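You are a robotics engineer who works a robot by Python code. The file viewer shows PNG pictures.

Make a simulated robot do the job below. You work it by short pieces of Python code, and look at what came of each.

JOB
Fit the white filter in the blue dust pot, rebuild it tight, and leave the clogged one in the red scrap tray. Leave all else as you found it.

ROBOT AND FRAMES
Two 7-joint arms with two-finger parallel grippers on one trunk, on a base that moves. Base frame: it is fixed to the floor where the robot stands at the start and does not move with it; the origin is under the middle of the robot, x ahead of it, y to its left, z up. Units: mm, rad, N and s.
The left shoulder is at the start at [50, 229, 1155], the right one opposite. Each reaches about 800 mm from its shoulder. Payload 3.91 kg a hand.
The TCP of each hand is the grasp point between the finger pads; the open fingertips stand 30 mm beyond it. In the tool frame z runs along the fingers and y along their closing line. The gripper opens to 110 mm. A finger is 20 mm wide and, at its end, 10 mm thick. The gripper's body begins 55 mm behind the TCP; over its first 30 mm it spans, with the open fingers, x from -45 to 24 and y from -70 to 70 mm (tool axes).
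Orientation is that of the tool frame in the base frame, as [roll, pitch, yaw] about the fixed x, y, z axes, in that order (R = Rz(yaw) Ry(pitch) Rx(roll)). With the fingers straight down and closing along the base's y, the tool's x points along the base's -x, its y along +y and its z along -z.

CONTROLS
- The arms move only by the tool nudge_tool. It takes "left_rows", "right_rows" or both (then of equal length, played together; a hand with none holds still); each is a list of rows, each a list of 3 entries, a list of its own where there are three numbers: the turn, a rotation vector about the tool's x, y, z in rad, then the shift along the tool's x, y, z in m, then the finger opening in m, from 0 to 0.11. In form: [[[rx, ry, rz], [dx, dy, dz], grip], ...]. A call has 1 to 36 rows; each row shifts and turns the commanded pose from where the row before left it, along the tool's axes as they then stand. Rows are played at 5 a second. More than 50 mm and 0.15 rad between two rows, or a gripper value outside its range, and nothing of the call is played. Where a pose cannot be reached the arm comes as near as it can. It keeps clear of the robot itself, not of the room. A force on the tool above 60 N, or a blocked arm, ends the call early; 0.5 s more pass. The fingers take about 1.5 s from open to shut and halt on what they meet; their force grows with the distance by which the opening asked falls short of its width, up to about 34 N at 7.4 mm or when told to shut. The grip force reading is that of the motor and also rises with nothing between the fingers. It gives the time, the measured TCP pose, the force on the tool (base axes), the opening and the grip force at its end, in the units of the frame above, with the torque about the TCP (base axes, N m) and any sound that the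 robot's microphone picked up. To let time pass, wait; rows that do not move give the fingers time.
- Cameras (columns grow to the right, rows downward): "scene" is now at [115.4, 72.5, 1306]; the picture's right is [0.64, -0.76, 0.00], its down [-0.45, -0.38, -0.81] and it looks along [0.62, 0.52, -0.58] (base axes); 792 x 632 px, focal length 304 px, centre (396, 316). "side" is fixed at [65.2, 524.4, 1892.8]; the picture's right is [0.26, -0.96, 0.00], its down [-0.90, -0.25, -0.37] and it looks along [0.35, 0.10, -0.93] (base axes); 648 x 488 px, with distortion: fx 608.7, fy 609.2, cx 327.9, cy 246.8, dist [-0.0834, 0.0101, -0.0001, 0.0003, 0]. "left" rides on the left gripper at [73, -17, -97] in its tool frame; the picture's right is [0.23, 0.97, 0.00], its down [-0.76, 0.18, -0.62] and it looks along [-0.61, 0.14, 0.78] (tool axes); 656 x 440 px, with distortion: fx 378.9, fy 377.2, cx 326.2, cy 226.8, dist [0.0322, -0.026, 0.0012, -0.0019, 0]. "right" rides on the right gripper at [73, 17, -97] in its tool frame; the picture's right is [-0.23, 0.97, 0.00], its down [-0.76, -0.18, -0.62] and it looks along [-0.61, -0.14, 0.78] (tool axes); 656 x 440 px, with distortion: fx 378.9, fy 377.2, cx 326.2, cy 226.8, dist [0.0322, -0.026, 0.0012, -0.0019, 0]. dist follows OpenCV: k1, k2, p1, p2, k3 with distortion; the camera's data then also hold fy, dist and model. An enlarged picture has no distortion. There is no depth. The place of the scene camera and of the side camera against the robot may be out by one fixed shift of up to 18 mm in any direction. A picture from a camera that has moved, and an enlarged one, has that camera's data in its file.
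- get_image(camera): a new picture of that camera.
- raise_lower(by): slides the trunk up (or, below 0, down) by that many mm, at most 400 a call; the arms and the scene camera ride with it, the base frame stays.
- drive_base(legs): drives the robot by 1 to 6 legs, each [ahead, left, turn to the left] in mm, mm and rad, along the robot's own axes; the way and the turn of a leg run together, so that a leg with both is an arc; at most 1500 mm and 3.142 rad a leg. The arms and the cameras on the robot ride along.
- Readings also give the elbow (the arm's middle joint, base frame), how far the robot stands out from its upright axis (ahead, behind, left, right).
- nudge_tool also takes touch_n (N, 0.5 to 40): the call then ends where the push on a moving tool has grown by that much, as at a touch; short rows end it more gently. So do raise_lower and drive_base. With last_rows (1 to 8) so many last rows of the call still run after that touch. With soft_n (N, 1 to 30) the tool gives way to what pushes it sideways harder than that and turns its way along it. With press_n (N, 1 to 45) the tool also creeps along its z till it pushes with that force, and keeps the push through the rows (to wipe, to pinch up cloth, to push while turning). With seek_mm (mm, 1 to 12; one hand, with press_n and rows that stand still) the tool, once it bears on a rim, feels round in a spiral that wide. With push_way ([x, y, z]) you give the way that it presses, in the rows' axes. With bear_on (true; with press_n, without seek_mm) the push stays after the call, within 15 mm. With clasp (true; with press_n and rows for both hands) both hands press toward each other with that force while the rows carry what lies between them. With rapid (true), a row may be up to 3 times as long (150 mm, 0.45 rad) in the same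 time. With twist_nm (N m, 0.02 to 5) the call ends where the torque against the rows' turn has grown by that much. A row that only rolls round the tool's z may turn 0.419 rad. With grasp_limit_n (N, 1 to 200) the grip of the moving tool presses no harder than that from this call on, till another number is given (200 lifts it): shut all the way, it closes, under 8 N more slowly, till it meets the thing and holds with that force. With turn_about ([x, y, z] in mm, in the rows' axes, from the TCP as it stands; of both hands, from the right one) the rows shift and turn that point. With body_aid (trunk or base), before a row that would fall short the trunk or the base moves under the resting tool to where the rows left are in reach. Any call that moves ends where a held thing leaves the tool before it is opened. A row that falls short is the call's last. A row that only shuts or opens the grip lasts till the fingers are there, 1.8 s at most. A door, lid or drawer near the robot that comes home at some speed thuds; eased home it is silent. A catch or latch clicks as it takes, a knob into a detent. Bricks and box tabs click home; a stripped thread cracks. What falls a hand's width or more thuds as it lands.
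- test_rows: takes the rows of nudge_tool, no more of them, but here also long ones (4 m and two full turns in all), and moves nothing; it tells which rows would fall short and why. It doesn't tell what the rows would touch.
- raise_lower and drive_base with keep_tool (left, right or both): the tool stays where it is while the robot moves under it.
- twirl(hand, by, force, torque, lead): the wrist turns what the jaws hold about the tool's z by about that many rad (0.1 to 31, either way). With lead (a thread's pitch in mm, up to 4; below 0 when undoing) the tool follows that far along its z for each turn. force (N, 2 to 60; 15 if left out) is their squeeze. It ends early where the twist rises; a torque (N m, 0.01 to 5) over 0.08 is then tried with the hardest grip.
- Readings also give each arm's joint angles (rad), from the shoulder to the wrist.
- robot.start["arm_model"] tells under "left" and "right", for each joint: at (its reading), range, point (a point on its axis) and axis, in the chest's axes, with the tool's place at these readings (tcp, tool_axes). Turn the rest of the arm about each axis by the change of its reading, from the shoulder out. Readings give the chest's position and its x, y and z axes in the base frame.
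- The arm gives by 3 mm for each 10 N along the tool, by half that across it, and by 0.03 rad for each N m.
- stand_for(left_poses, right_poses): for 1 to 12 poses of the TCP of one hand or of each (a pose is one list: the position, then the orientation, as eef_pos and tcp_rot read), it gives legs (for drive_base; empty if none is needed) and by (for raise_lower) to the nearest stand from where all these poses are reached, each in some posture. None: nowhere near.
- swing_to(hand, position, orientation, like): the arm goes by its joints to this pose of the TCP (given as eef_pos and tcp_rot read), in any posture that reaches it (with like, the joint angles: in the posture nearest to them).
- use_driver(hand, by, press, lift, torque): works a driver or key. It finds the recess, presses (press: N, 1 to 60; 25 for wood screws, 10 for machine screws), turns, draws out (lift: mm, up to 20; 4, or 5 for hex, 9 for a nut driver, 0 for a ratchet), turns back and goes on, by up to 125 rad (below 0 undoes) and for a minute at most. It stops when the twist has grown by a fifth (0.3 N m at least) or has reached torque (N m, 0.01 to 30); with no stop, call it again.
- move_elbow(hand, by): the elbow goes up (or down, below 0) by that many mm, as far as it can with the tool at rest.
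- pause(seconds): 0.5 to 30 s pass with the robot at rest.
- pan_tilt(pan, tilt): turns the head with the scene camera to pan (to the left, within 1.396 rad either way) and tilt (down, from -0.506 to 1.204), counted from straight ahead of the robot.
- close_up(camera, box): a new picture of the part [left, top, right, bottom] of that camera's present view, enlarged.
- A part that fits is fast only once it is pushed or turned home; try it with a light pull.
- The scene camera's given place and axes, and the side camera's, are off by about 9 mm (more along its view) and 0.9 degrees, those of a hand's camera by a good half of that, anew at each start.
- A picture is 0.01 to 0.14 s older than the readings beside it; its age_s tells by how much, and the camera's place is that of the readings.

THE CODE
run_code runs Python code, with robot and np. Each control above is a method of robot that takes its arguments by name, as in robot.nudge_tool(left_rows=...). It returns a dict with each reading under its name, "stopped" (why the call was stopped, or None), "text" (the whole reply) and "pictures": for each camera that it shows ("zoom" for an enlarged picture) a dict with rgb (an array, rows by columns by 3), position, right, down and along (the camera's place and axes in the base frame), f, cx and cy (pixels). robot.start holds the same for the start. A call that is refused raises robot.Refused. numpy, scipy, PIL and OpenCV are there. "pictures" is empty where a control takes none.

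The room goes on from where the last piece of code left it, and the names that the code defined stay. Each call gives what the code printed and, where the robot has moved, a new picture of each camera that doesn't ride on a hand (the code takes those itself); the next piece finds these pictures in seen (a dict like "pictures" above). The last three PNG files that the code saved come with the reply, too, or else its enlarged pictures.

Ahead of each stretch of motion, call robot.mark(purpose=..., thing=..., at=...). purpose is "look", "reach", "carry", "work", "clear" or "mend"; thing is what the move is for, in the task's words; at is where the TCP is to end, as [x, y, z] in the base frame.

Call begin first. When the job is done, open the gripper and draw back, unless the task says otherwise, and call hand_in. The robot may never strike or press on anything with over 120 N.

Request:
begin()

```text
The code runs in /workdir/runs/start0.
time: 0.0
left_eef_pos: [163.7, 570.3, 1197.2]
left_tcp_rot: [-3.14, -0.001, -3.141]
left_contact_force: [1.2, -0.7, -0.1]
left_moment: [0.01, -0.03, -0.01]
left_finger_gap: 109.9
left_grip_force: 0.0
left_joint angles: [1.967, 0.295, 1.011, 1.721, 1.105, 1.913, 0.935]
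left_elbow: [313.3, 332.5, 1274.5]
right_eef_pos: [349.7, 45.7, 1173.6]
right_tcp_rot: [-3.141, 0.0, -3.142]
right_contact_force: [-0.3, -0.3, -0.4]
right_moment: [0.02, 0.01, -0.05]
right_finger_gap: 110.3
right_grip_force: 0.0
right_joint angles: [1.892, 0.082, -1.239, 1.585, -1.227, 1.906, -1.527]
right_elbow: [340.1, -238.0, 1258.2]
trunk travel left (down, up): [-375.0, 128.0]
robot x, y, heading: [-4.0, -1.0, 0.001]
stands out: [409.0, 295.0, 641.0, 295.0]
chest position: [-0.1, 1.1, 1155.1]
chest axes: [[1.0, 0.0, 0.0], [0.0, 1.0, 0.0], [0.0, 0.0, 1.0]]
head pan, tilt: [0.7, 0.625]
at 0 s; pictures: scene, side
```

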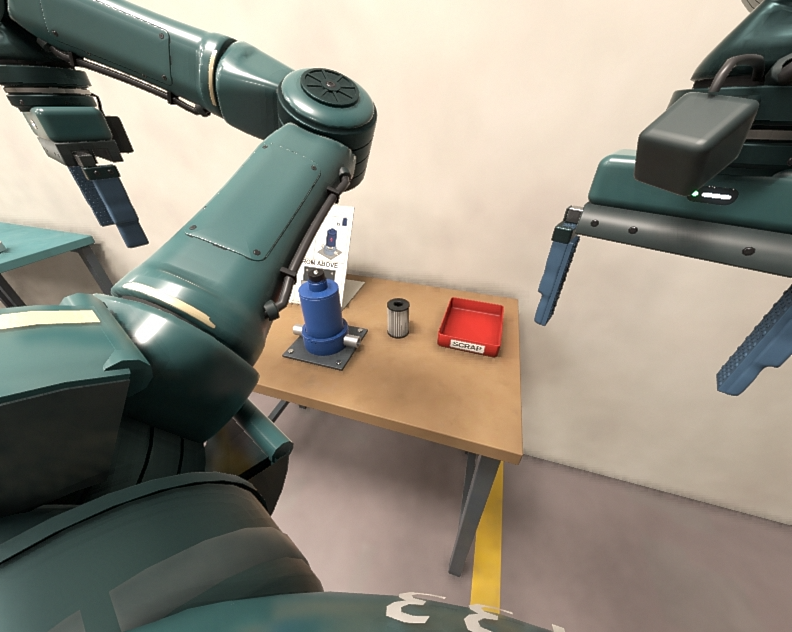

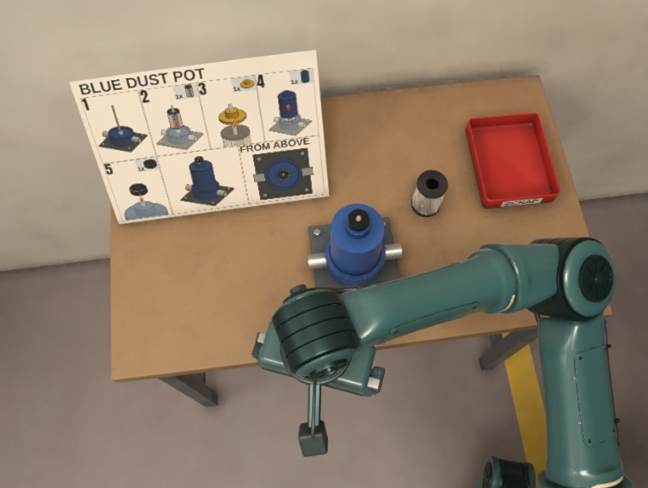

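```python
from PIL import Image
import json
def save(p,name,scale=1):
    im=Image.fromarray(np.asarray(p['rgb']).astype(np.uint8))
    if scale!=1: im=im.resize((int(im.width*scale),int(im.height*scale)),Image.LANCZOS)
    im.save(name)
print(robot.start.keys())
r=robot.close_up(camera='side',box=[65,45,335,230]); print(r['text']); z1=r['pictures']['zoom']; save(z1,'a.png')
r=robot.close_up(camera='side',box=[290,160,460,300]); z2=r['pictures']['zoom']; save(z2,'b.png')
r=robot.close_up(camera='scene',box=[270,250,430,380]); z3=r['pictures']['zoom']; save(z3,'c.png')
for z in (z1,z2,z3): print({k:(v if k!='rgb' else v.shape) for k,v in z.items()})
print(robot.start['arm_model'])
```

```text
dict_keys(['stopped', 'text', 'time', 'left_eef_pos', 'left_tcp_rot', 'left_contact_force', 'left_moment', 'left_finger_gap', 'left_grip_force', 'left_joint angles', 'left_elbow', 'right_eef_pos', 'right_tcp_rot', 'right_contact_force', 'right_moment', 'right_finger_gap', 'right_grip_force', 'right_joint angles', 'right_elbow', 'trunk travel left (down, up)', 'robot x, y, heading', 'stands out', 'chest position', 'chest axes', 'head pan, tilt', 'pictures', 'arm_model'])
2.34 times; it has an f, cx and cy of its own
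{'position': array([  65.2,  524.4, 1892.8]), 'right': array([ 0.2642, -0.9645,  0.    ]), 'down': array([-0.8975, -0.2458, -0.3661]), 'along': array([ 0.3531,  0.0967, -0.9306]), 'f': 1424.2, 'cx': 631.1, 'cy': 505.4, 'age_s': 0.072, 'rgb': (488, 648, 3)}
{'position': array([  65.2,  524.4, 1892.8]), 'right': array([ 0.2642, -0.9645,  0.    ]), 'down': array([-0.8975, -0.2458, -0.3661]), 'along': array([ 0.3531,  0.0967, -0.9306]), 'f': 2110.9, 'cx': 159.3, 'cy': 302.4, 'age_s': 0.072, 'rgb': (488, 648, 3)}
{'position': array([ 115.4,   72.5, 1306. ]), 'right': array([ 0.6446, -0.7645,  0.    ]), 'down': array([-0.4471, -0.377 , -0.8111]), 'along': array([ 0.6201,  0.5229, -0.5848]), 'f': 1478.1, 'cx': 619.6, 'cy': 320.9, 'age_s': 0.016, 'rgb': (632, 792, 3)}
{'left': {'at': [1.96664, 0.29461, 1.01089, 1.7202, 1.10444, 1.91271, 0.93585], 'range': [[-1.15192, 2.96706], [-0.40143, 2.56563], [-2.56563, 2.56563], [0.03491, 2.51327], [-2.86234, 2.86234], [-2.00713, 2.00713], [-3.00197, 3.00197]], 'point': [[50.0, 164.6, 0.0], [50.0, 229.0, 0.0], [132.1, 256.0, 34.3], [315.1, 335.2, 122.3], [277.7, 416.2, 163.0], [163.8, 571.0, 231.5], [163.7, 571.0, 176.5]], 'axis': [[0.0, -1.0, 0.0], [-0.3856, 0.0, 0.9227], [-0.8829, -0.2903, -0.369], [-0.1845, -0.5082, 0.8413], [0.5583, -0.7586, -0.3358], [-0.8054, -0.5927, -0.0001], [0.0003, -0.0006, 1.0]], 'slides': [False, False, False, False, False, False, False], 'tcp': [163.7, 571.1, 41.5], 'tool_axes': [[-1.0, 0.0005, 0.0003], [0.0005, 1.0, 0.0006], [-0.0003, 0.0006, -1.0]]}, 'right': {'at': [1.89106, 0.08238, -1.23971, 1.58441, -1.22714, 1.9052, -1.52716], 'range': [[-1.15192, 2.96706], [-0.40143, 2.56563], [-2.56563, 2.56563], [0.03491, 2.51327], [-2.86234, 2.86234], [-2.00713, 2.00713], [-3.00197, 3.00197]], 'point': [[50.0, -164.6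, 0.0], [50.0, -229.0, 0.0], [138.0, -236.6, 29.2], [342.7, -235.6, 103.9], [357.6, -146.5, 141.9], [349.2, 46.0, 208.9], [349.2, 46.1, 153.9]], 'axis': [[0.0, -1.0, 0.0], [0.3149, 0.0, -0.9491], [0.9459, -0.0823, 0.3138], [-0.3232, -0.3239, 0.8892], [-0.0414, 0.9435, 0.3287], [-0.999, -0.0438, -0.0001], [0.0001, 0.0005, -1.0]], 'slides': [False, False, False, False, False, False, False], 'tcp': [349.2, 46.1, 18.9], 'tool_axes': [[-1.0, -0.0001, -0.0001], [-0.0001, 1.0, 0.0005], [0.0001, 0.0005, -1.0]]}}
at 0 s; pictures: a.png, b.png, c.png
```

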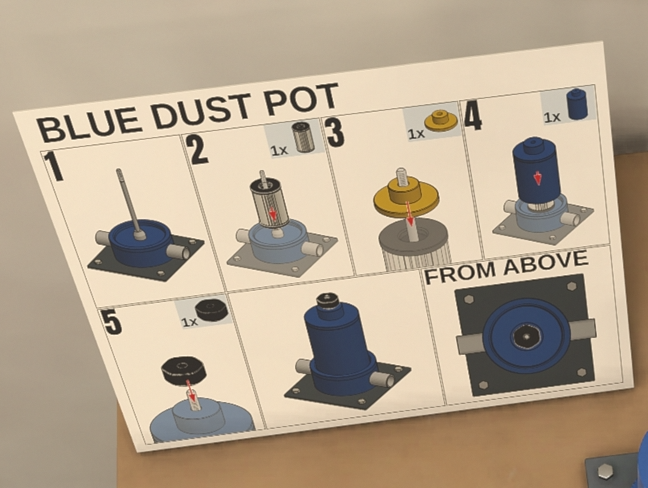

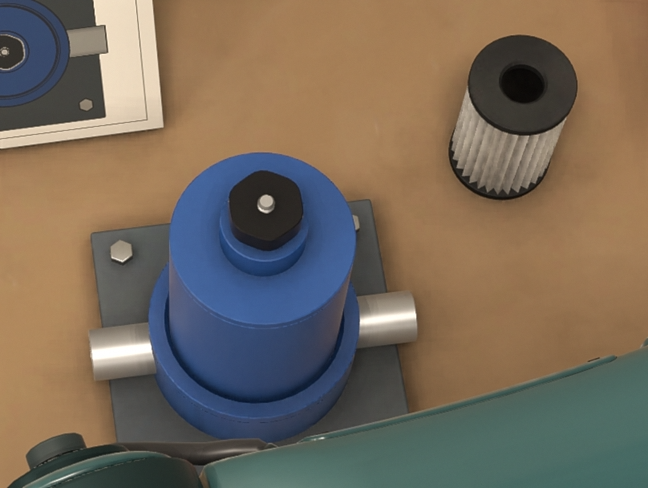

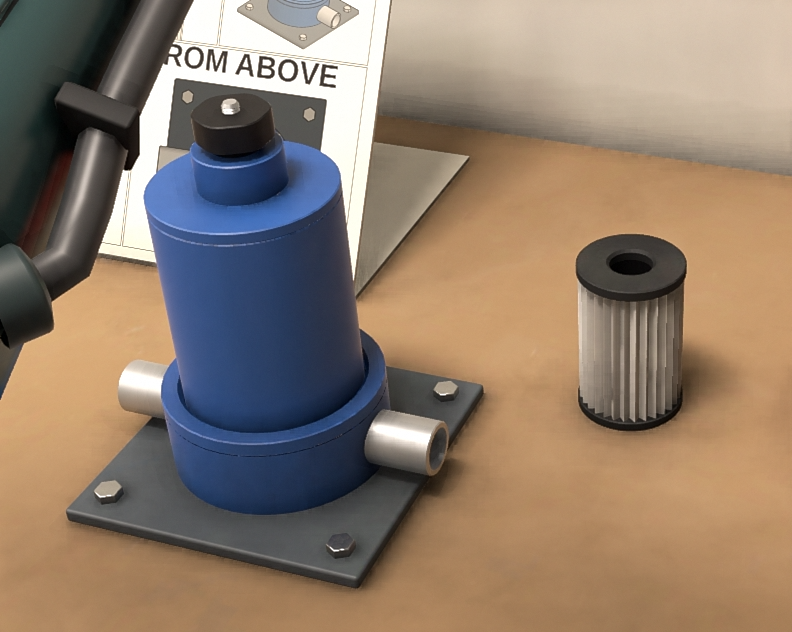

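```python
r=robot.close_up(camera='side',box=[75,80,205,175]); save(r['pictures']['zoom'],'a.png',1.5)
r=robot.close_up(camera='side',box=[195,65,325,160]); save(r['pictures']['zoom'],'b.png',1.5)
r=robot.close_up(camera='side',box=[105,135,245,230]); save(r['pictures']['zoom'],'c.png',1.5)
```

```text
at 0 s; pictures: a.png, b.png, c.png
```

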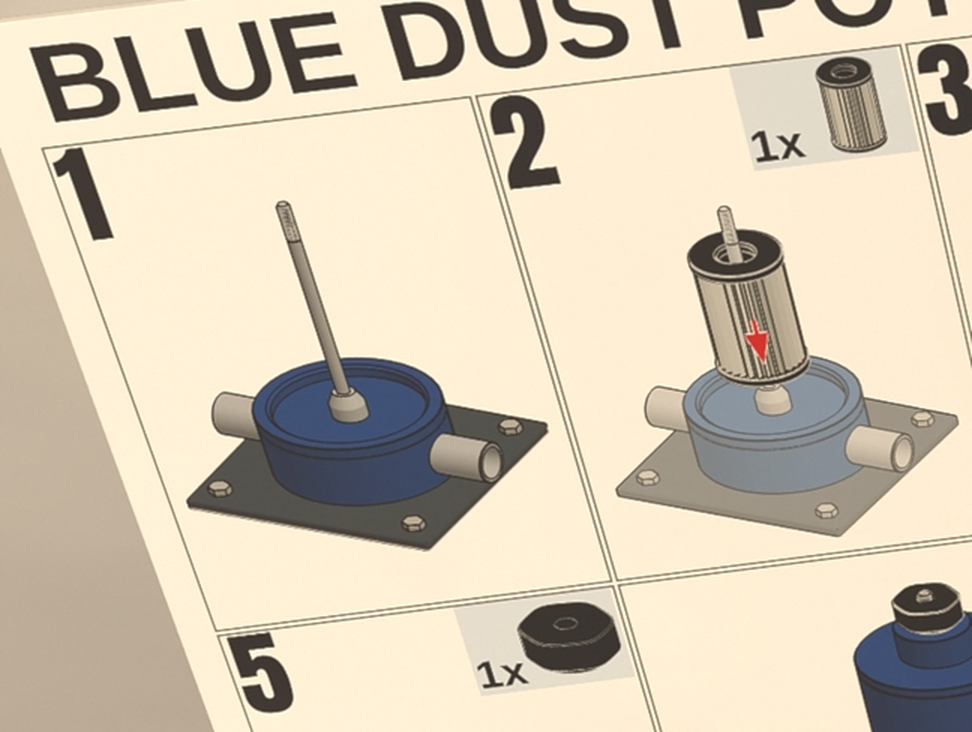

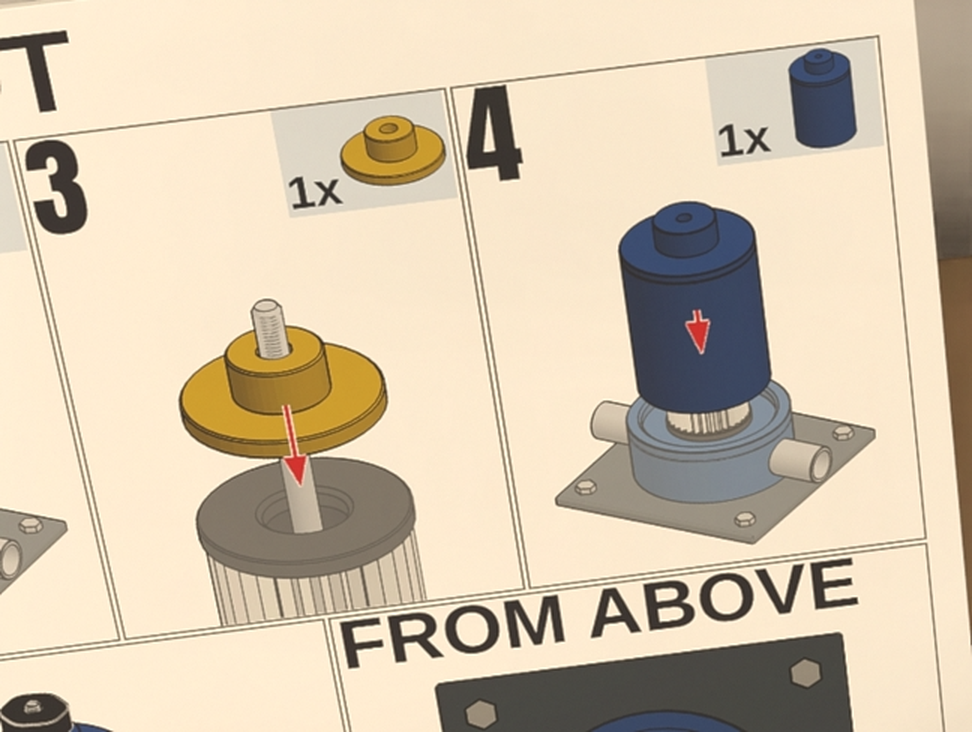

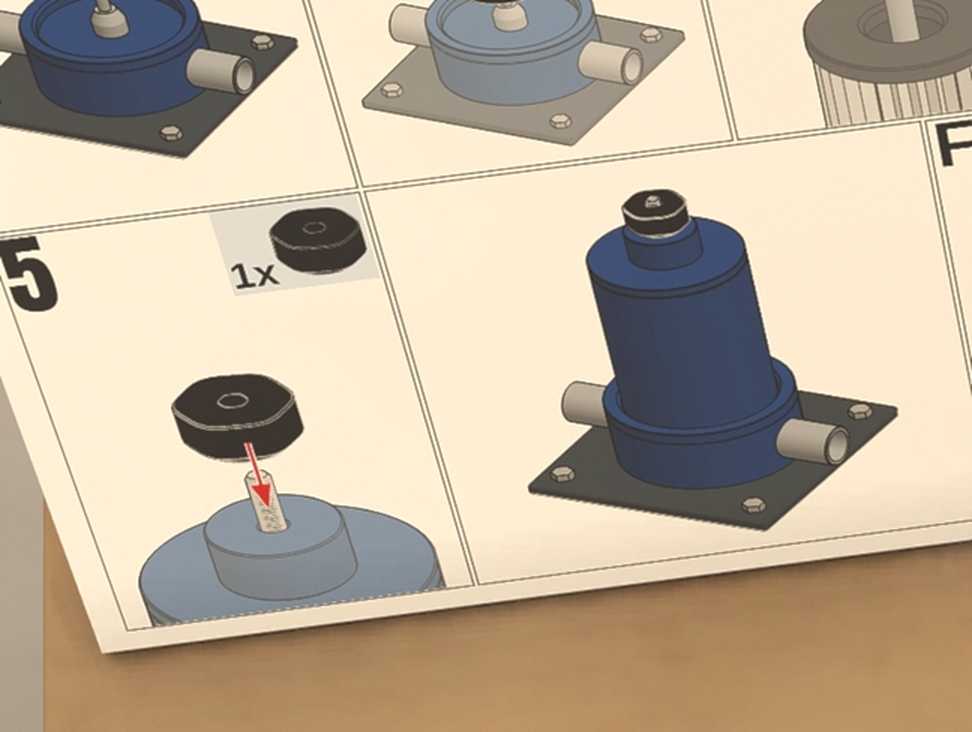

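```python
import cv2
from scipy.spatial.transform import Rotation as Rot
np.set_printoptions(precision=2,suppress=True,linewidth=160)
def ray(p,u,v):
    if 'dist' in p and p['dist'] is not None:
        K=np.array([[p['f'],0,p['cx']],[0,p.get('fy',p['f']),p['cy']],[0,0,1.]])
        x,y=cv2.undistortPoints(np.array([[[u,v]]],float),K,np.array(p['dist'],float))[0,0]
    else:
        x=(u-p['cx'])/p['f']; y=(v-p['cy'])/p['f']
    d=np.array(p['along'])+x*np.array(p['right'])+y*np.array(p['down'])
    return np.array(p['position'],float),d/np.linalg.norm(d)
def proj(p,X):
    X=np.atleast_2d(np.array(X,float))-np.array(p['position'])
    c=np.stack([X@np.array(p['right']),X@np.array(p['down']),X@np.array(p['along'])],1)
    if 'dist' in p and p['dist'] is not None:
        K=np.array([[p['f'],0,p['cx']],[0,p.get('fy',p['f']),p['cy']],[0,0,1.]])
        return cv2.projectPoints(c,np.zeros(3),np.zeros(3),K,np.array(p['dist'],float))[0][:,0]
    return np.stack([p['cx']+p['f']*c[:,0]/c[:,2],p['cy']+p['f']*c[:,1]/c[:,2]],1)
def tri(*obs):
    A=np.zeros((3,3));b=np.zeros(3);R=[]
    for p,u,v in obs:
        o,d=ray(p,u,v);M=np.eye(3)-np.outer(d,d);A+=M;b+=M@o;R.append((o,M))
    X=np.linalg.solve(A,b)
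    return X,[round(float(np.linalg.norm(M@(X-o))),1) for o,M in R]
def onz(p,u,v,z):
    o,d=ray(p,u,v);return o+d*(z-o[2])/d[2]
print('stud',tri((z2,266,201),(z3,230,102)))
print('filter top',tri((z2,522,84),(z3,631,263)))
print('bolt far right',tri((z2,351,223),(z3,446,388)))
S=robot.start['pictures']
print('table corner far right',tri((S['side'],540,75),(S['scene'],518,298)))
print('table corner near right',tri((S['side'],613,314),(S['scene'],522,455)))
print('tray',tri((S['side'],467,118),(S['scene'],452,297)),tri((S['side'],540,114),(S['scene'],504,304)),tri((S['side'],559,194),(S['scene'],502,348)),tri((S['side'],484,200),(S['scene'],438,336)))
l0=robot.get_image(camera='left')['pictures']['left']; save(l0,'a.png',1.5)
r0=robot.get_image(camera='right')['pictures']['right']; save(r0,'b.png',1.5)
print({k:(v if k!='rgb' else v.shape) for k,v in l0.items()})
```

```text
stud (array([ 459.69,  584.36, 1001.92]), [5.0, 5.0])
filter top (array([614.11, 478.22, 883.82]), [6.4, 6.4])
bolt far right (array([543.25, 548.74, 808.94]), [7.5, 7.5])
table corner far right (array([996.46, 297.96, 790.93]), [8.4, 8.4])
table corner near right (array([486.37,  87.22, 796.2 ]), [6.4, 6.4])
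tray (array([816.53, 437.07, 824.38]), [7.0, 7.0]) (array([857.7 , 294.63, 839.21]), [7.3, 7.3]) (array([696.58, 226.92, 822.41]), [4.5, 4.5]) (array([641.79, 370.07, 819.79]), [6.9, 6.9])
{'position': array([  93. ,  553.6, 1292.8]), 'right': array([-0.23,  0.97,  0.  ]), 'down': array([0.76, 0.18, 0.62]), 'along': array([ 0.61,  0.14, -0.78]), 'f': 378.9, 'cx': 326.2, 'cy': 226.8, 'fy': 377.2, 'dist': array([ 0.03, -0.03,  0.  , -0.  ,  0.  ]), 'model': 'radial', 'age_s': 0.025, 'rgb': (440, 656, 3)}
at 0 s; pictures: a.png, b.png
```

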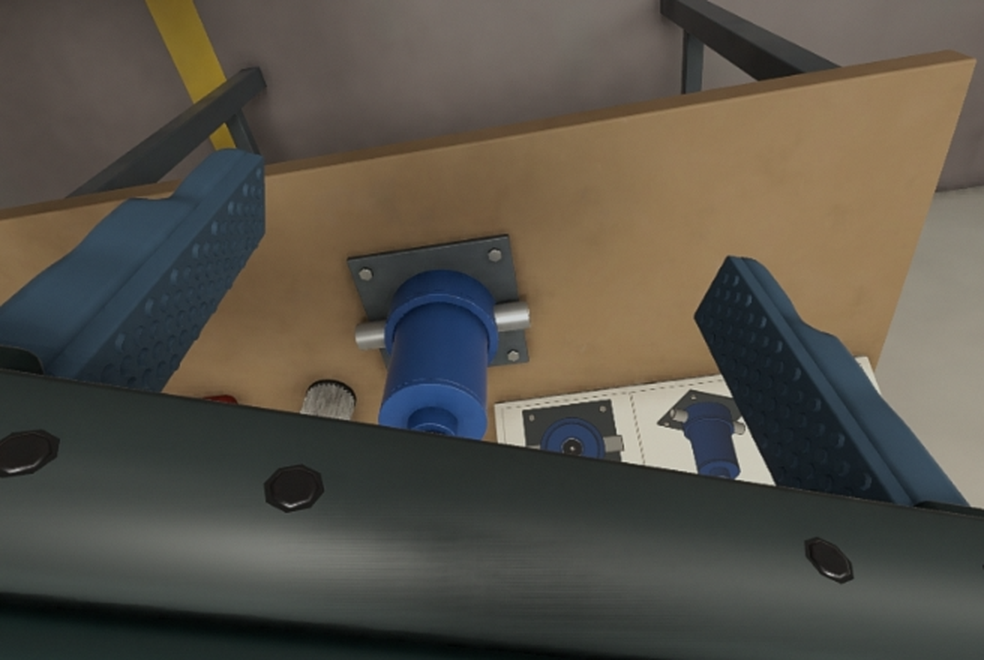

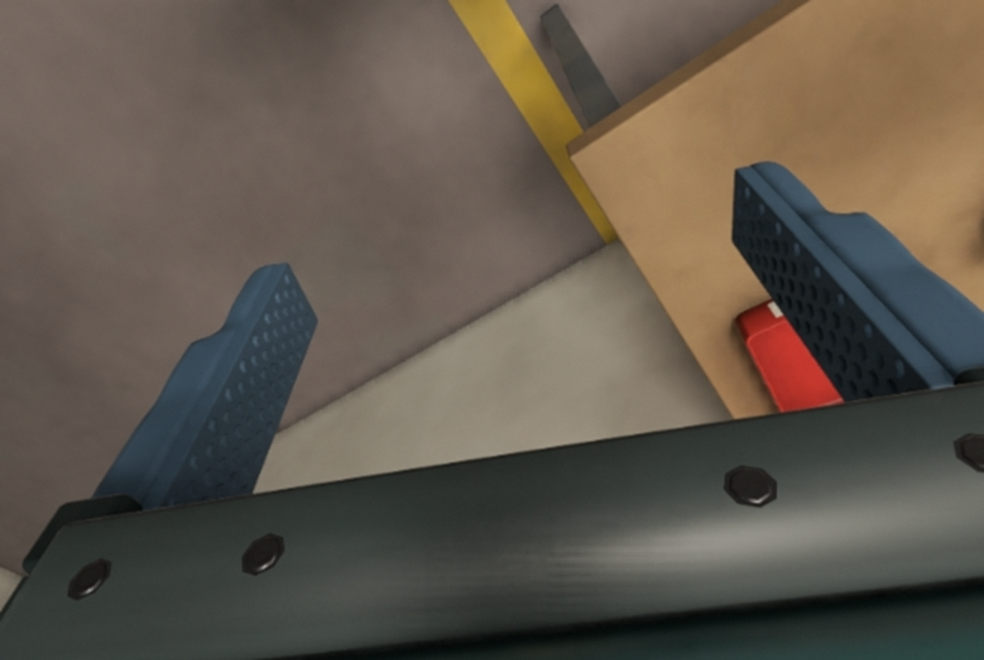

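```python
zl=robot.close_up(camera='left',box=[195,140,375,300])['pictures']['zoom']; save(zl,'a.png',1.5)
zs=robot.close_up(camera='side',box=[295,190,415,290])['pictures']['zoom']; save(zs,'b.png',1.5)
zc=robot.close_up(camera='scene',box=[275,255,385,375])['pictures']['zoom']; save(zc,'c.png',1.5)
for z in (zl,zs,zc): print({k:(v if k!='rgb' else v.shape) for k,v in z.items()})
```

```text
{'position': array([  93. ,  553.6, 1292.8]), 'right': array([-0.23,  0.97,  0.  ]), 'down': array([0.76, 0.18, 0.62]), 'along': array([ 0.61,  0.14, -0.78]), 'f': 1047.3, 'cx': 440.9, 'cy': 240.7, 'age_s': 0.025, 'rgb': (444, 656, 3)}
{'position': array([  65.2,  524.4, 1892.8]), 'right': array([ 0.26, -0.96,  0.  ]), 'down': array([-0.9 , -0.25, -0.37]), 'along': array([ 0.35,  0.1 , -0.93]), 'f': 2965.0, 'cx': 191.4, 'cy': 276.9, 'age_s': 0.072, 'rgb': (488, 648, 3)}
{'position': array([ 115.4,   72.5, 1306. ]), 'right': array([ 0.64, -0.76,  0.  ]), 'down': array([-0.45, -0.38, -0.81]), 'along': array([ 0.62,  0.52, -0.58]), 'f': 1601.3, 'cx': 743.6, 'cy': 321.3, 'age_s': 0.016, 'rgb': (632, 792, 3)}
at 0 s; pictures: a.png, b.png, c.png
```

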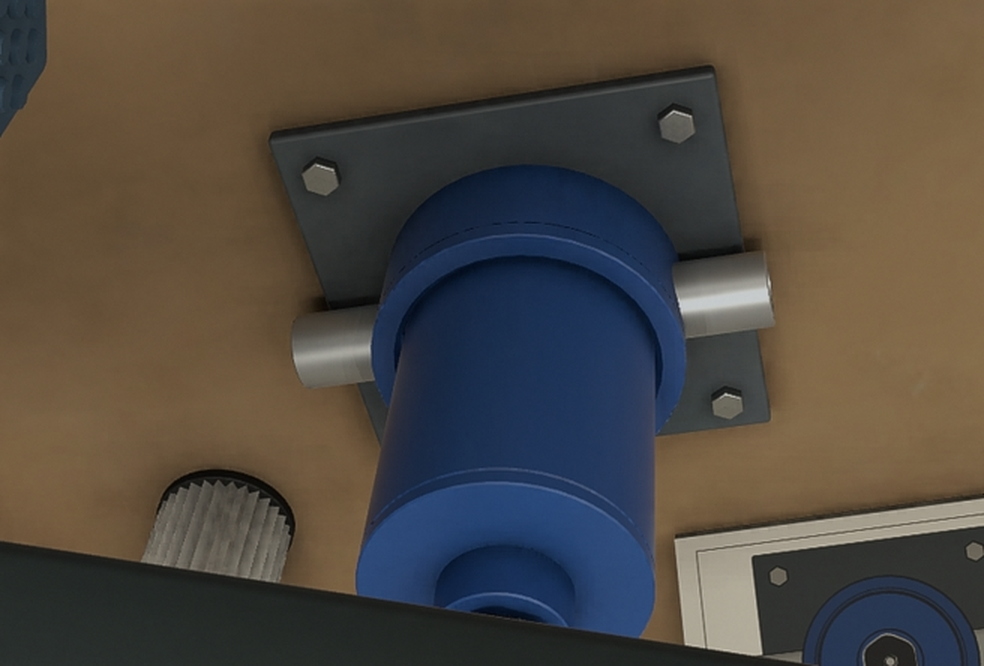

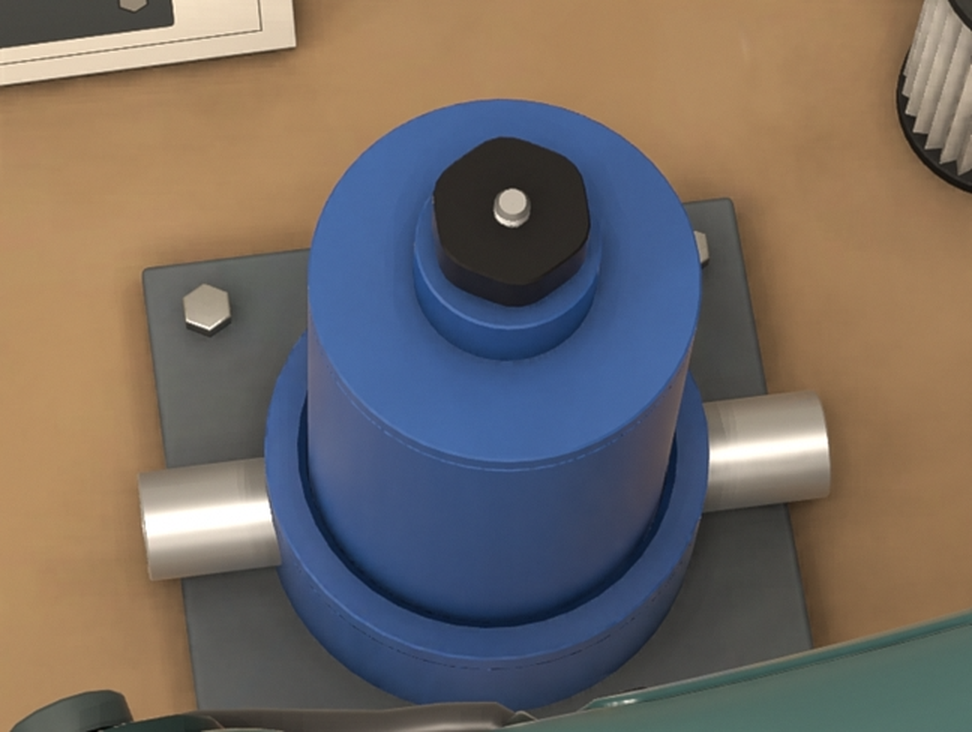

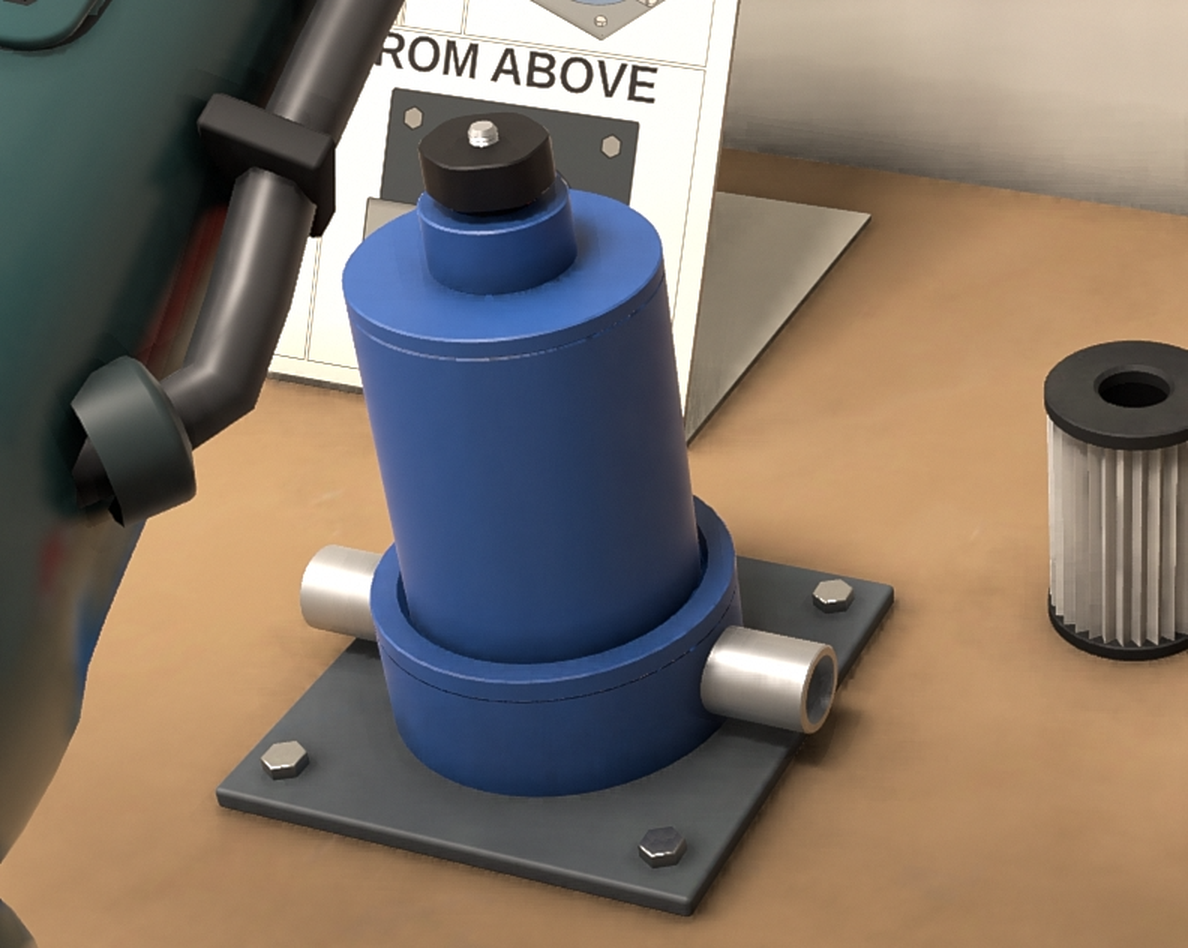

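```python
from scipy.optimize import least_squares
def adj(p,d):
    # d: 3 shift (base), 3 rotvec (base)
    q=dict(p);R=Rot.from_rotvec(d[3:6]).as_matrix()
    q['position']=np.array(p['position'])+d[:3]
    for k in('right','down','along'): q[k]=R@np.array(p[k])
    return q
s=1/1.5
def px(u,v,s=1/1.5): return ((u+.5)*s-.5,(v+.5)*s-.5)
obs=[ # cam id, picture, name, uv
('L',zl,'bNR',px(321,178)),('L',zl,'bNL',px(677,126)),('L',zl,'bFL',px(727,405)),
('L',zl,'cNR',px(270,137)),('L',zl,'cNL',px(714,70)),('L',zl,'cFL',px(770,421)),
('S',zs,'bFL',px(207,306)),('S',zs,'stud',px(512,203)),('S',zs,'cFL',px(143,268)),('S',zs,'cFR',px(733,198)),
('C',zc,'bNL',px(285,754)),('C',zc,'bNR',px(661,841)),('C',zc,'bFR',px(832,591)),('C',zc,'stud',px(483,128)),
('C',zc,'cNL',px(216,792)),('C',zc,'cNR',px(691,901)),('C',zc,'cFR',px(894,586)),
('S',z2,'ftop',(522,84)),('C',z3,'ftop',(631,263)),
('S',S['side'],'tFR',(540,75)),('C',S['scene'],'tFR',(518,298)),
('S',S['side'],'tNR',(613,314)),('C',S['scene'],'tNR',(522,455)),('R',r0,'tNR',px(570,155)),
('S',S['side'],'tNL',(111,379)),('L',l0,'tNL',px(975,61)),
('L',zl,'card',px(675,538)),('S',zs,'card',px(296,46)),
]
def model(x):
    cx,cy,yaw,b,c,zb,zc_,zst,zt=x[:9]
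    R=np.array([[np.cos(yaw),-np.sin(yaw)],[np.sin(yaw),np.cos(yaw)]])
    P={}
    for n,(a1,a2) in dict(NR=(-1,-1),NL=(-1,1),FL=(1,1),FR=(1,-1)).items():
        P['b'+n]=np.r_[np.array([cx,cy])+R@np.array([a1,a2])*b,zb]
        P['c'+n]=np.r_[np.array([cx,cy])+R@np.array([a1,a2])*c,zc_]
    P['stud']=np.array([cx,cy,zst])
    P['ftop']=x[9:12];P['tFR']=np.r_[x[12:14],zt];P['tNR']=np.r_[x[14:16],zt];P['tNL']=np.r_[x[16:18],zt];P['card']=x[18:21]
    return P
ids={'L':0,'S':1,'C':2,'R':3}
def res(x):
    P=model(x);r=[]
    for c,p,n,uv in obs:
        d=x[21+6*ids[c]:27+6*ids[c]]
        r+=list((proj(adj(p,d),P[n])[0]-np.array(uv))/1.2)
    for c,i in ids.items():
        d=x[21+6*i:27+6*i];k=0.55 if c in'LR' else 1
        r+=list(d[:3]/(6*k))+list(d[3:]/(0.009*k))
    return np.array(r)
x0=np.r_[460,584,0.4,60,75,810,805,1000,800,614,478,884,996,298,486,87,150,900,560,700,800,np.zeros(24)]
o=least_squares(res,x0,x_scale='jac');xb=o.x
print(o.cost);print(xb[:9]);
for k,v in model(xb).items():print(k,v)
for c,i in ids.items():print(c,xb[21+6*i:24+6*i],np.degrees(xb[24+6*i:27+6*i]))
print(res(xb)[:2*len(obs)].reshape(-1,2).T)
cov=np.linalg.inv(o.jac.T@o.jac);print(np.sqrt(np.diag(cov))[:12])
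```

```text
13.2945555624745
[ 443.82  584.83    0.39   63.28   78.72  817.62  811.72 1008.2   803.63]
bNR [409.65 502.13 817.62]
cNR [401.31 481.95 811.72]
bNL [361.12 619.   817.62]
cNL [340.94 627.34 811.72]
bFL [477.99 667.54 817.62]
cFL [486.33 687.72 811.72]
bFR [526.53 550.66 817.62]
cFR [546.71 542.32 811.72]
stud [ 443.82  584.83 1008.2 ]
ftop [596.09 479.05 892.52]
tFR [969.23 300.39 803.63]
tNR [468.33  91.6  803.63]
tNL [111.98 948.18 803.63]
card [558.71 665.65 813.16]
L [ 3.6  -0.87 -1.12] [-0.11  0.11  0.02]
S [-8.39 -0.31 -0.97] [0.18 0.49 0.06]
C [-14.22  -1.62   0.09] [ 0.42 -0.63 -0.07]
R [3.24 1.45 1.39] [ 0.09 -0.23  0.02]
[[ 0.51 -0.34  0.09 -0.42 -0.02  0.06  0.08  0.03 -0.25 -0.21  0.41  0.84  0.51 -0.67  0.07 -0.87  0.17  0.41 -0.52 -0.01 -0.1  -0.09  0.09  0.3   0.5   0.33
  -0.11 -0.07]
 [-0.24  0.17 -0.37  0.32  1.02 -1.    0.05  0.26 -0.11  0.13 -0.    0.29 -1.02 -0.04 -0.67  1.52 -0.64 -0.44  0.3  -0.24  0.56  0.53  0.25  0.42 -0.11  0.04
  -0.   -0.  ]]
[3.64 3.31 0.   0.53 0.64 5.64 5.68 4.43 6.41 4.58 3.16 5.24]
at 0 s; pictures: none, as the robot has not moved
```

```python
D={c:xb[21+6*i:27+6*i] for c,i in ids.items()}
pot=xb[:2].copy()
def fitcirc(lst,c0,z0,r0_,freec=False):
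    def f(x):
        c=x[2:4] if freec else c0
        r=[]
        for p,pts in lst:
            for u,v in pts:
                X=onz(p,u,v,x[0]); r.append(np.linalg.norm(X[:2]-c)-x[1])
        return r
    o=least_squares(f,np.r_[z0,r0_,c0] if freec else [z0,r0_]);return o.x,np.round(o.fun,1)
ZS=adj(zs,D['S']);ZC=adj(zc,D['C']);ZL=adj(zl,D['L']);Z2=adj(z2,D['S']);Z3=adj(z3,D['C'])
P=lambda *a:[px(*q) for q in a]
print('bowl top',fitcirc([(ZS,P((505,99),(308,280),(701,280),(505,461))),(ZC,P((343,280),(662,250),(500,342)))],pot,970,45))
print('knob top',fitcirc([(ZS,P((415,245),(601,240),(508,327))),(ZC,P((418,205),(570,190),(495,234)))],pot,990,20))
print('knob bottom',fitcirc([(ZS,P((508,359))),(ZC,P((500,293),(577,250),(429,262)))],pot,970,20))
print('head top',fitcirc([(ZS,P((265,450),(709,450),(490,657))),(ZC,P((370,600),(738,565),(550,681)))],pot,860,55))
print('head inner',fitcirc([(ZS,P((299,450),(677,450),(490,628))),(ZC,P((398,595),(707,555),(550,663)))],pot,860,50))
print('nut top',fitcirc([(ZS,P((505,137),(571,161),(591,235),(520,285),(444,256),(435,185))),(ZC,P((419,152),(551,140),(490,170),(478,112)))],pot,1000,18))
print('nut bottom',fitcirc([(ZS,P((518,306))),(ZC,P((490,212),(555,178),(425,190)))],pot,990,18))
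print('filter top',fitcirc([(Z2,[(468,85),(577,85),(522,35),(522,134)]),(Z3,[(576,265),(686,265),(631,234),(631,293)])],np.array([596,479.]),890,28,True))
print('filter hole',fitcirc([(Z2,[(499,84),(545,84),(522,63),(522,104)]),(Z3,[(607,263),(655,263),(631,251),(631,276)])],np.array([596,479.]),890,12,True))
print('filter bottom',fitcirc([(Z2,[(449,152),(500,199)]),(Z3,[(578,403),(683,403),(631,431)])],np.array([596,479.]),803,28))
for q in P((505,137),(571,161),(591,235),(520,285),(444,256),(435,185)):
    X=onz(ZS,*q,1002)[:2]-pot;print(X,np.linalg.norm(X),np.degrees(np.arctan2(X[1],X[0])))
SS=adj(S['side'],D['S']);SC=adj(S['scene'],D['C'])
print('tray',tri((SS,467,118),(SC,452,297)),tri((SS,540,114),(SC,504,304)),tri((SS,559,194),(SC,502,348)),tri((SS,484,200),(SC,438,336)))
print('card top',tri((SS,316,51),(SC,355,205)), onz(SS,119,223,805),onz(SS,328,195,805))
r=robot.close_up(camera='side',box=[328,186,388,246]); save(r['pictures']['zoom'],'a.png',1.5); zn=r['pictures']['zoom']
r=robot.close_up(camera='scene',box=[295,258,345,300]); save(r['pictures']['zoom'],'b.png',1.2)
```

```text
bowl top (array([966.54,  44.26]), array([ 0.2, -0. ,  0.1, -0.2, -0.2, -0. ,  0.1]))
knob top (array([986.46,  20.57]), array([-0. ,  0.1, -0.5, -0.1,  0.4,  0.1]))
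knob bottom (array([967.96,  20.44]), array([-0.2,  0. ,  0.1,  0.1]))
head top (array([857.73,  55.34]), array([-0.3, -0.1, -0.8,  0.1,  1.1,  0. ]))
head inner (array([857.74,  46.95]), array([-0.4,  0.3,  0.1,  0.3, -0.4,  0. ]))
nut top (array([1004.42,   17.92]), array([-0.4, -0.2,  0.3, -0.3,  0.3, -0.3, -0.3,  0.4,  0.2,  0.3]))
nut bottom (array([991.66,  17.55]), array([-0.2,  0.1, -0.1,  0.2]))
filter top (array([893.25,  28.58, 595.66, 478.83]), array([ 0.4, -0.1,  0.3,  0.9, -0.6,  0.2, -0.4, -0.7]))
filter hole (array([892.39,  12.13, 596.3 , 479.16]), array([ 0.2, -0.2, -0.2,  0.1,  0. ,  0.5, -0.2, -0.3]))
filter bottom (array([804.73,  28.53]), array([-0.6, -0.8,  0.1,  1.1,  0.2]))
[17.74  5.84] 18.673011269944197 18.214777536737504
[15.94 -9.55] 18.582966918846598 -30.912578363503375
[ -0.04 -18.04] 18.035229550631477 -90.11749914218599
[-15.53  -6.04] 16.66663820958078 -158.75124701627857
[-13.26  11.58] 17.601660980619894 138.8666818525428
[ 2.55 17.74] 17.926003646650823 81.82776273727129
tray (array([792.97, 437.58, 837.31]), [1.2, 1.2]) (array([832.44, 296.96, 852.08]), [0.8, 0.8]) (array([675.33, 230.19, 833.1 ]), [2.7, 2.7]) (array([622.9 , 371.93, 829.27]), [0.2, 0.2])
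card top (array([ 694.79,  722.68, 1070.74]), [2.7, 2.7]) [ 398.75 1050.18  805.  ] [564.47 669.41 805.  ]
at 0 s; pictures: a.png, b.png
```

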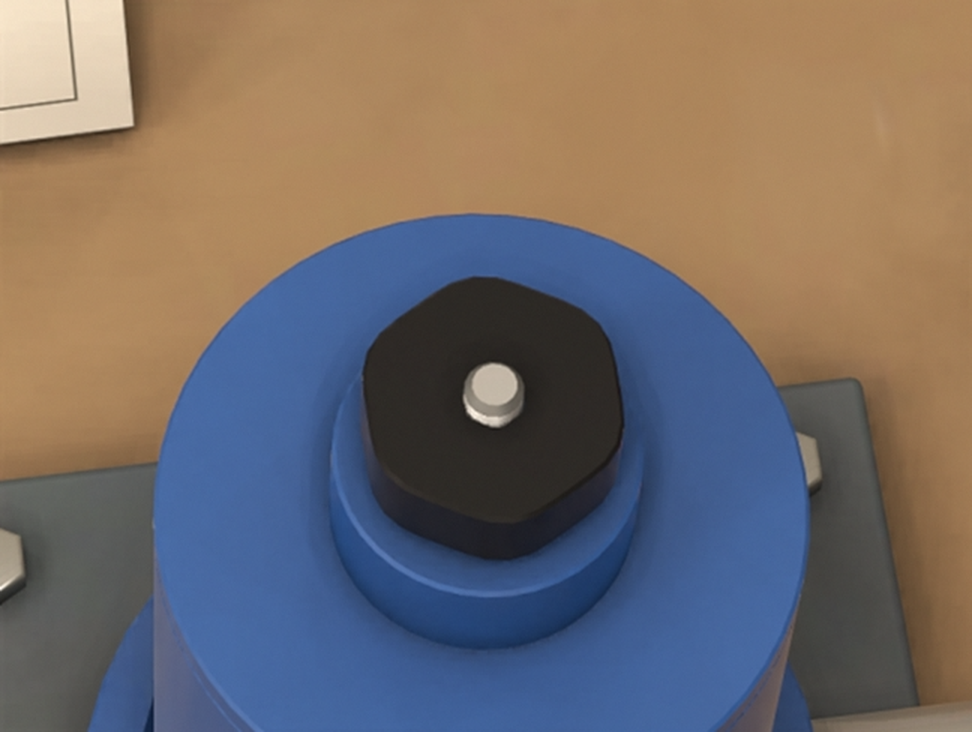

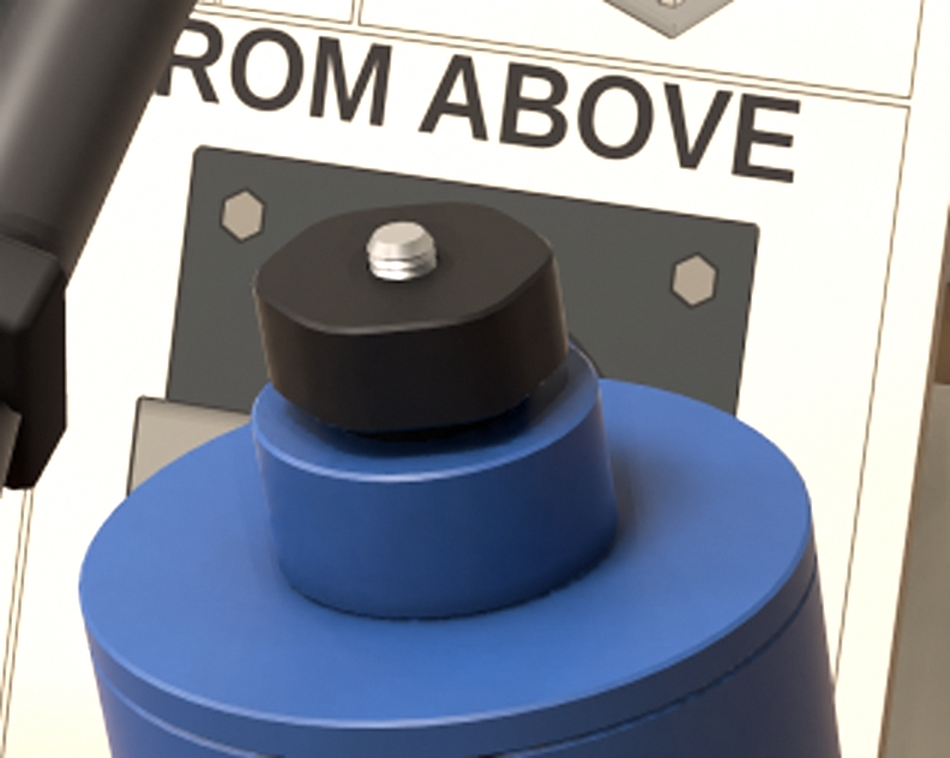

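```python
TH=0.39
nn=np.array([np.cos(TH),np.sin(TH)]);tt=np.array([-np.sin(TH),np.cos(TH)])
uv2=lambda u,v:u*nn+v*tt
touv=lambda X:np.array([np.array(X)[:2]@nn,np.array(X)[:2]@tt])
def Rdown(a): return Rot.from_euler('z',a).as_matrix()@np.diag([-1.,1,-1])
rpy=lambda R:list(map(float,Rot.from_matrix(R).as_euler('xyz')))
print('leg foot',onz(SC,455,573,0),touv(onz(SC,455,573,0)), 'side legs',touv(onz(SS,485,367,0)),touv(onz(SS,212,403,0)))
print('pot',touv(pot),'filter',touv([596,479]),'tray',[touv(onz(SS,u,v,835)) for u,v in((467,118),(540,114),(559,194),(484,200))])
poses=[[*pot,1019],[*pot,1185],[*pot,955],[596,479,905],[715,340,915],[*uv2(560,200),835],[*uv2(600,540),950]]
poses=[[float(a) for a in p]+rpy(Rdown(TH)) for p in poses]
r=robot.stand_for(left_poses=poses);print(r['text'])
AM=robot.start['arm_model']['left']
def fk(q):
    T=np.eye(4);pts=[]
    for i in range(7):
        a=np.array(AM['axis'][i]);a=a/np.linalg.norm(a);p=np.array(AM['point'][i])
        pts.append(T[:3,:3]@p+T[:3,3])
        R=Rot.from_rotvec(a*(q[i]-AM['at'][i])).as_matrix();M=np.eye(4);M[:3,:3]=R;M[:3,3]=p-R@p;T=T@M
    return T[:3,:3]@np.array(AM['tcp'])+T[:3,3],T[:3,:3]@np.array(AM['tool_axes']).T,pts
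rng=np.array(AM['range'])
def ik(X,R,q0,w=0.02):
    def f(q):
        p,Rr,_=fk(q);return np.r_[(p-X),200*Rot.from_matrix(R.T@Rr).as_rotvec(),w*(q-q0)*50]
    o=least_squares(f,np.clip(q0,rng[:,0]+.06,rng[:,1]-.06),bounds=(rng[:,0]+.05,rng[:,1]-.05));return o.x,np.linalg.norm(o.fun[:6])
for bx,by,dz in[(130,30,0),(130,30,60),(110,60,50)]:
    print(bx,by,dz);q=np.array(AM['at'])
    for p in poses:
        q,e=ik(np.array(p[:3])-[bx,by,1155+dz],Rdown(TH),q);print('  ',np.round(p[:3]),q,round(e,1),fk(q)[2][3]+[bx,by,1155+dz])
```

```text
leg foot [494.58 137.53   0.  ] [509.73 -60.83] side legs [517.26 -52.43] [511.76 798.58]
pot [632.84 372.18] filter [733.36 216.44] tray [array([900.38, 103.61]), array([892.71, -49.23]), array([709.87, -40.13]), array([714.88, 109.3 ])]
legs: [[150.0, 75.0, 0.0], [0.0, 0.0, -0.262]]
by: 0.0
130 30 0
   [ 444.  585. 1019.] [1.62 0.04 1.44 1.75 1.5  1.69 1.74] 0.0 [ 488.68  289.81 1171.71]
   [ 444.  585. 1185.] [1.9  0.1  1.17 1.5  1.25 1.94 1.81] 0.0 [ 467.71  307.23 1261.81]
   [444. 585. 955.] [1.52 0.03 1.56 1.76 1.62 1.59 1.74] 0.0 [ 489.01  287.54 1140.41]
   [596. 479. 905.] [ 1.47 -0.25  1.62  1.5   1.67  1.49  2.28] 0.0 [ 483.47  201.38 1121.8 ]
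   [715. 340. 915.] [ 1.66 -0.35  1.93  1.08  1.34  1.32  2.84] 0.0 [ 476.96  169.82 1174.39]
   [442. 398. 835.] [ 1.82 -0.35  2.31  2.16  1.75  0.9   1.75] 0.0 [ 470.43  166.09 1214.44]
   [350. 728. 950.] [1.82 0.58 1.76 1.37 1.29 1.3  1.64] 0.0 [ 421.77  445.05 1213.7 ]
130 30 60
   [ 444.  585. 1019.] [1.55 0.03 1.58 1.76 1.59 1.57 1.74] 0.0 [ 489.31  287.56 1209.96]
   [ 444.  585. 1185.] [1.82 0.06 1.29 1.62 1.3  1.82 1.78] 0.0 [ 477.33  296.34 1296.94]
   [444. 585. 955.] [1.46 0.03 1.69 1.74 1.7  1.47 1.75] 0.0 [ 486.93  288.97 1177.44]
   [596. 479. 905.] [ 1.41 -0.23  1.73  1.44  1.71  1.36  2.29] 0.0 [ 481.97  208.87 1161.92]
   [715. 340. 915.] [ 1.42 -0.35  1.67  1.02  1.61  1.36  2.85] 0.0 [ 474.16  171.06 1167.54]
   [442. 398. 835.] [ 1.61 -0.35  2.31  2.05  1.92  0.92  1.73] 0.0 [ 476.44  166.08 1213.43]
   [350. 728. 950.] [1.58 0.59 1.82 1.34 1.5  1.32 1.62] 0.0 [ 427.72  446.47 1213.08]
110 60 50
   [ 444.  585. 1019.] [ 1.55 -0.08  1.54  1.8   1.58  1.6   1.81] 0.0 [ 470.59  285.44 1199.32]
   [ 444.  585. 1185.] [ 1.82 -0.03  1.27  1.65  1.29  1.85  1.84] 0.0 [ 459.37  297.49 1287.59]
   [444. 585. 955.] [ 1.45 -0.07  1.65  1.78  1.7   1.51  1.81] 0.0 [ 468.32  285.9  1167.02]
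   [596. 479. 905.] [ 1.4  -0.29  1.68  1.42  1.71  1.39  2.38] 0.0 [ 457.79  218.05 1152.09]
   [715. 340. 915.] [ 1.48 -0.35  1.77  0.92  1.51  1.33  2.95] 2.5 [ 456.19  200.66 1173.71]
   [442. 398. 835.] [ 1.76 -0.35  2.46  2.05  1.82  0.76  1.81] 0.0 [ 452.97  194.06 1245.82]
   [350. 728. 950.] [1.76 0.5  1.89 1.46 1.35 1.19 1.64] 0.0 [ 419.1   455.19 1246.95]
at 0 s; pictures: scene, side
```

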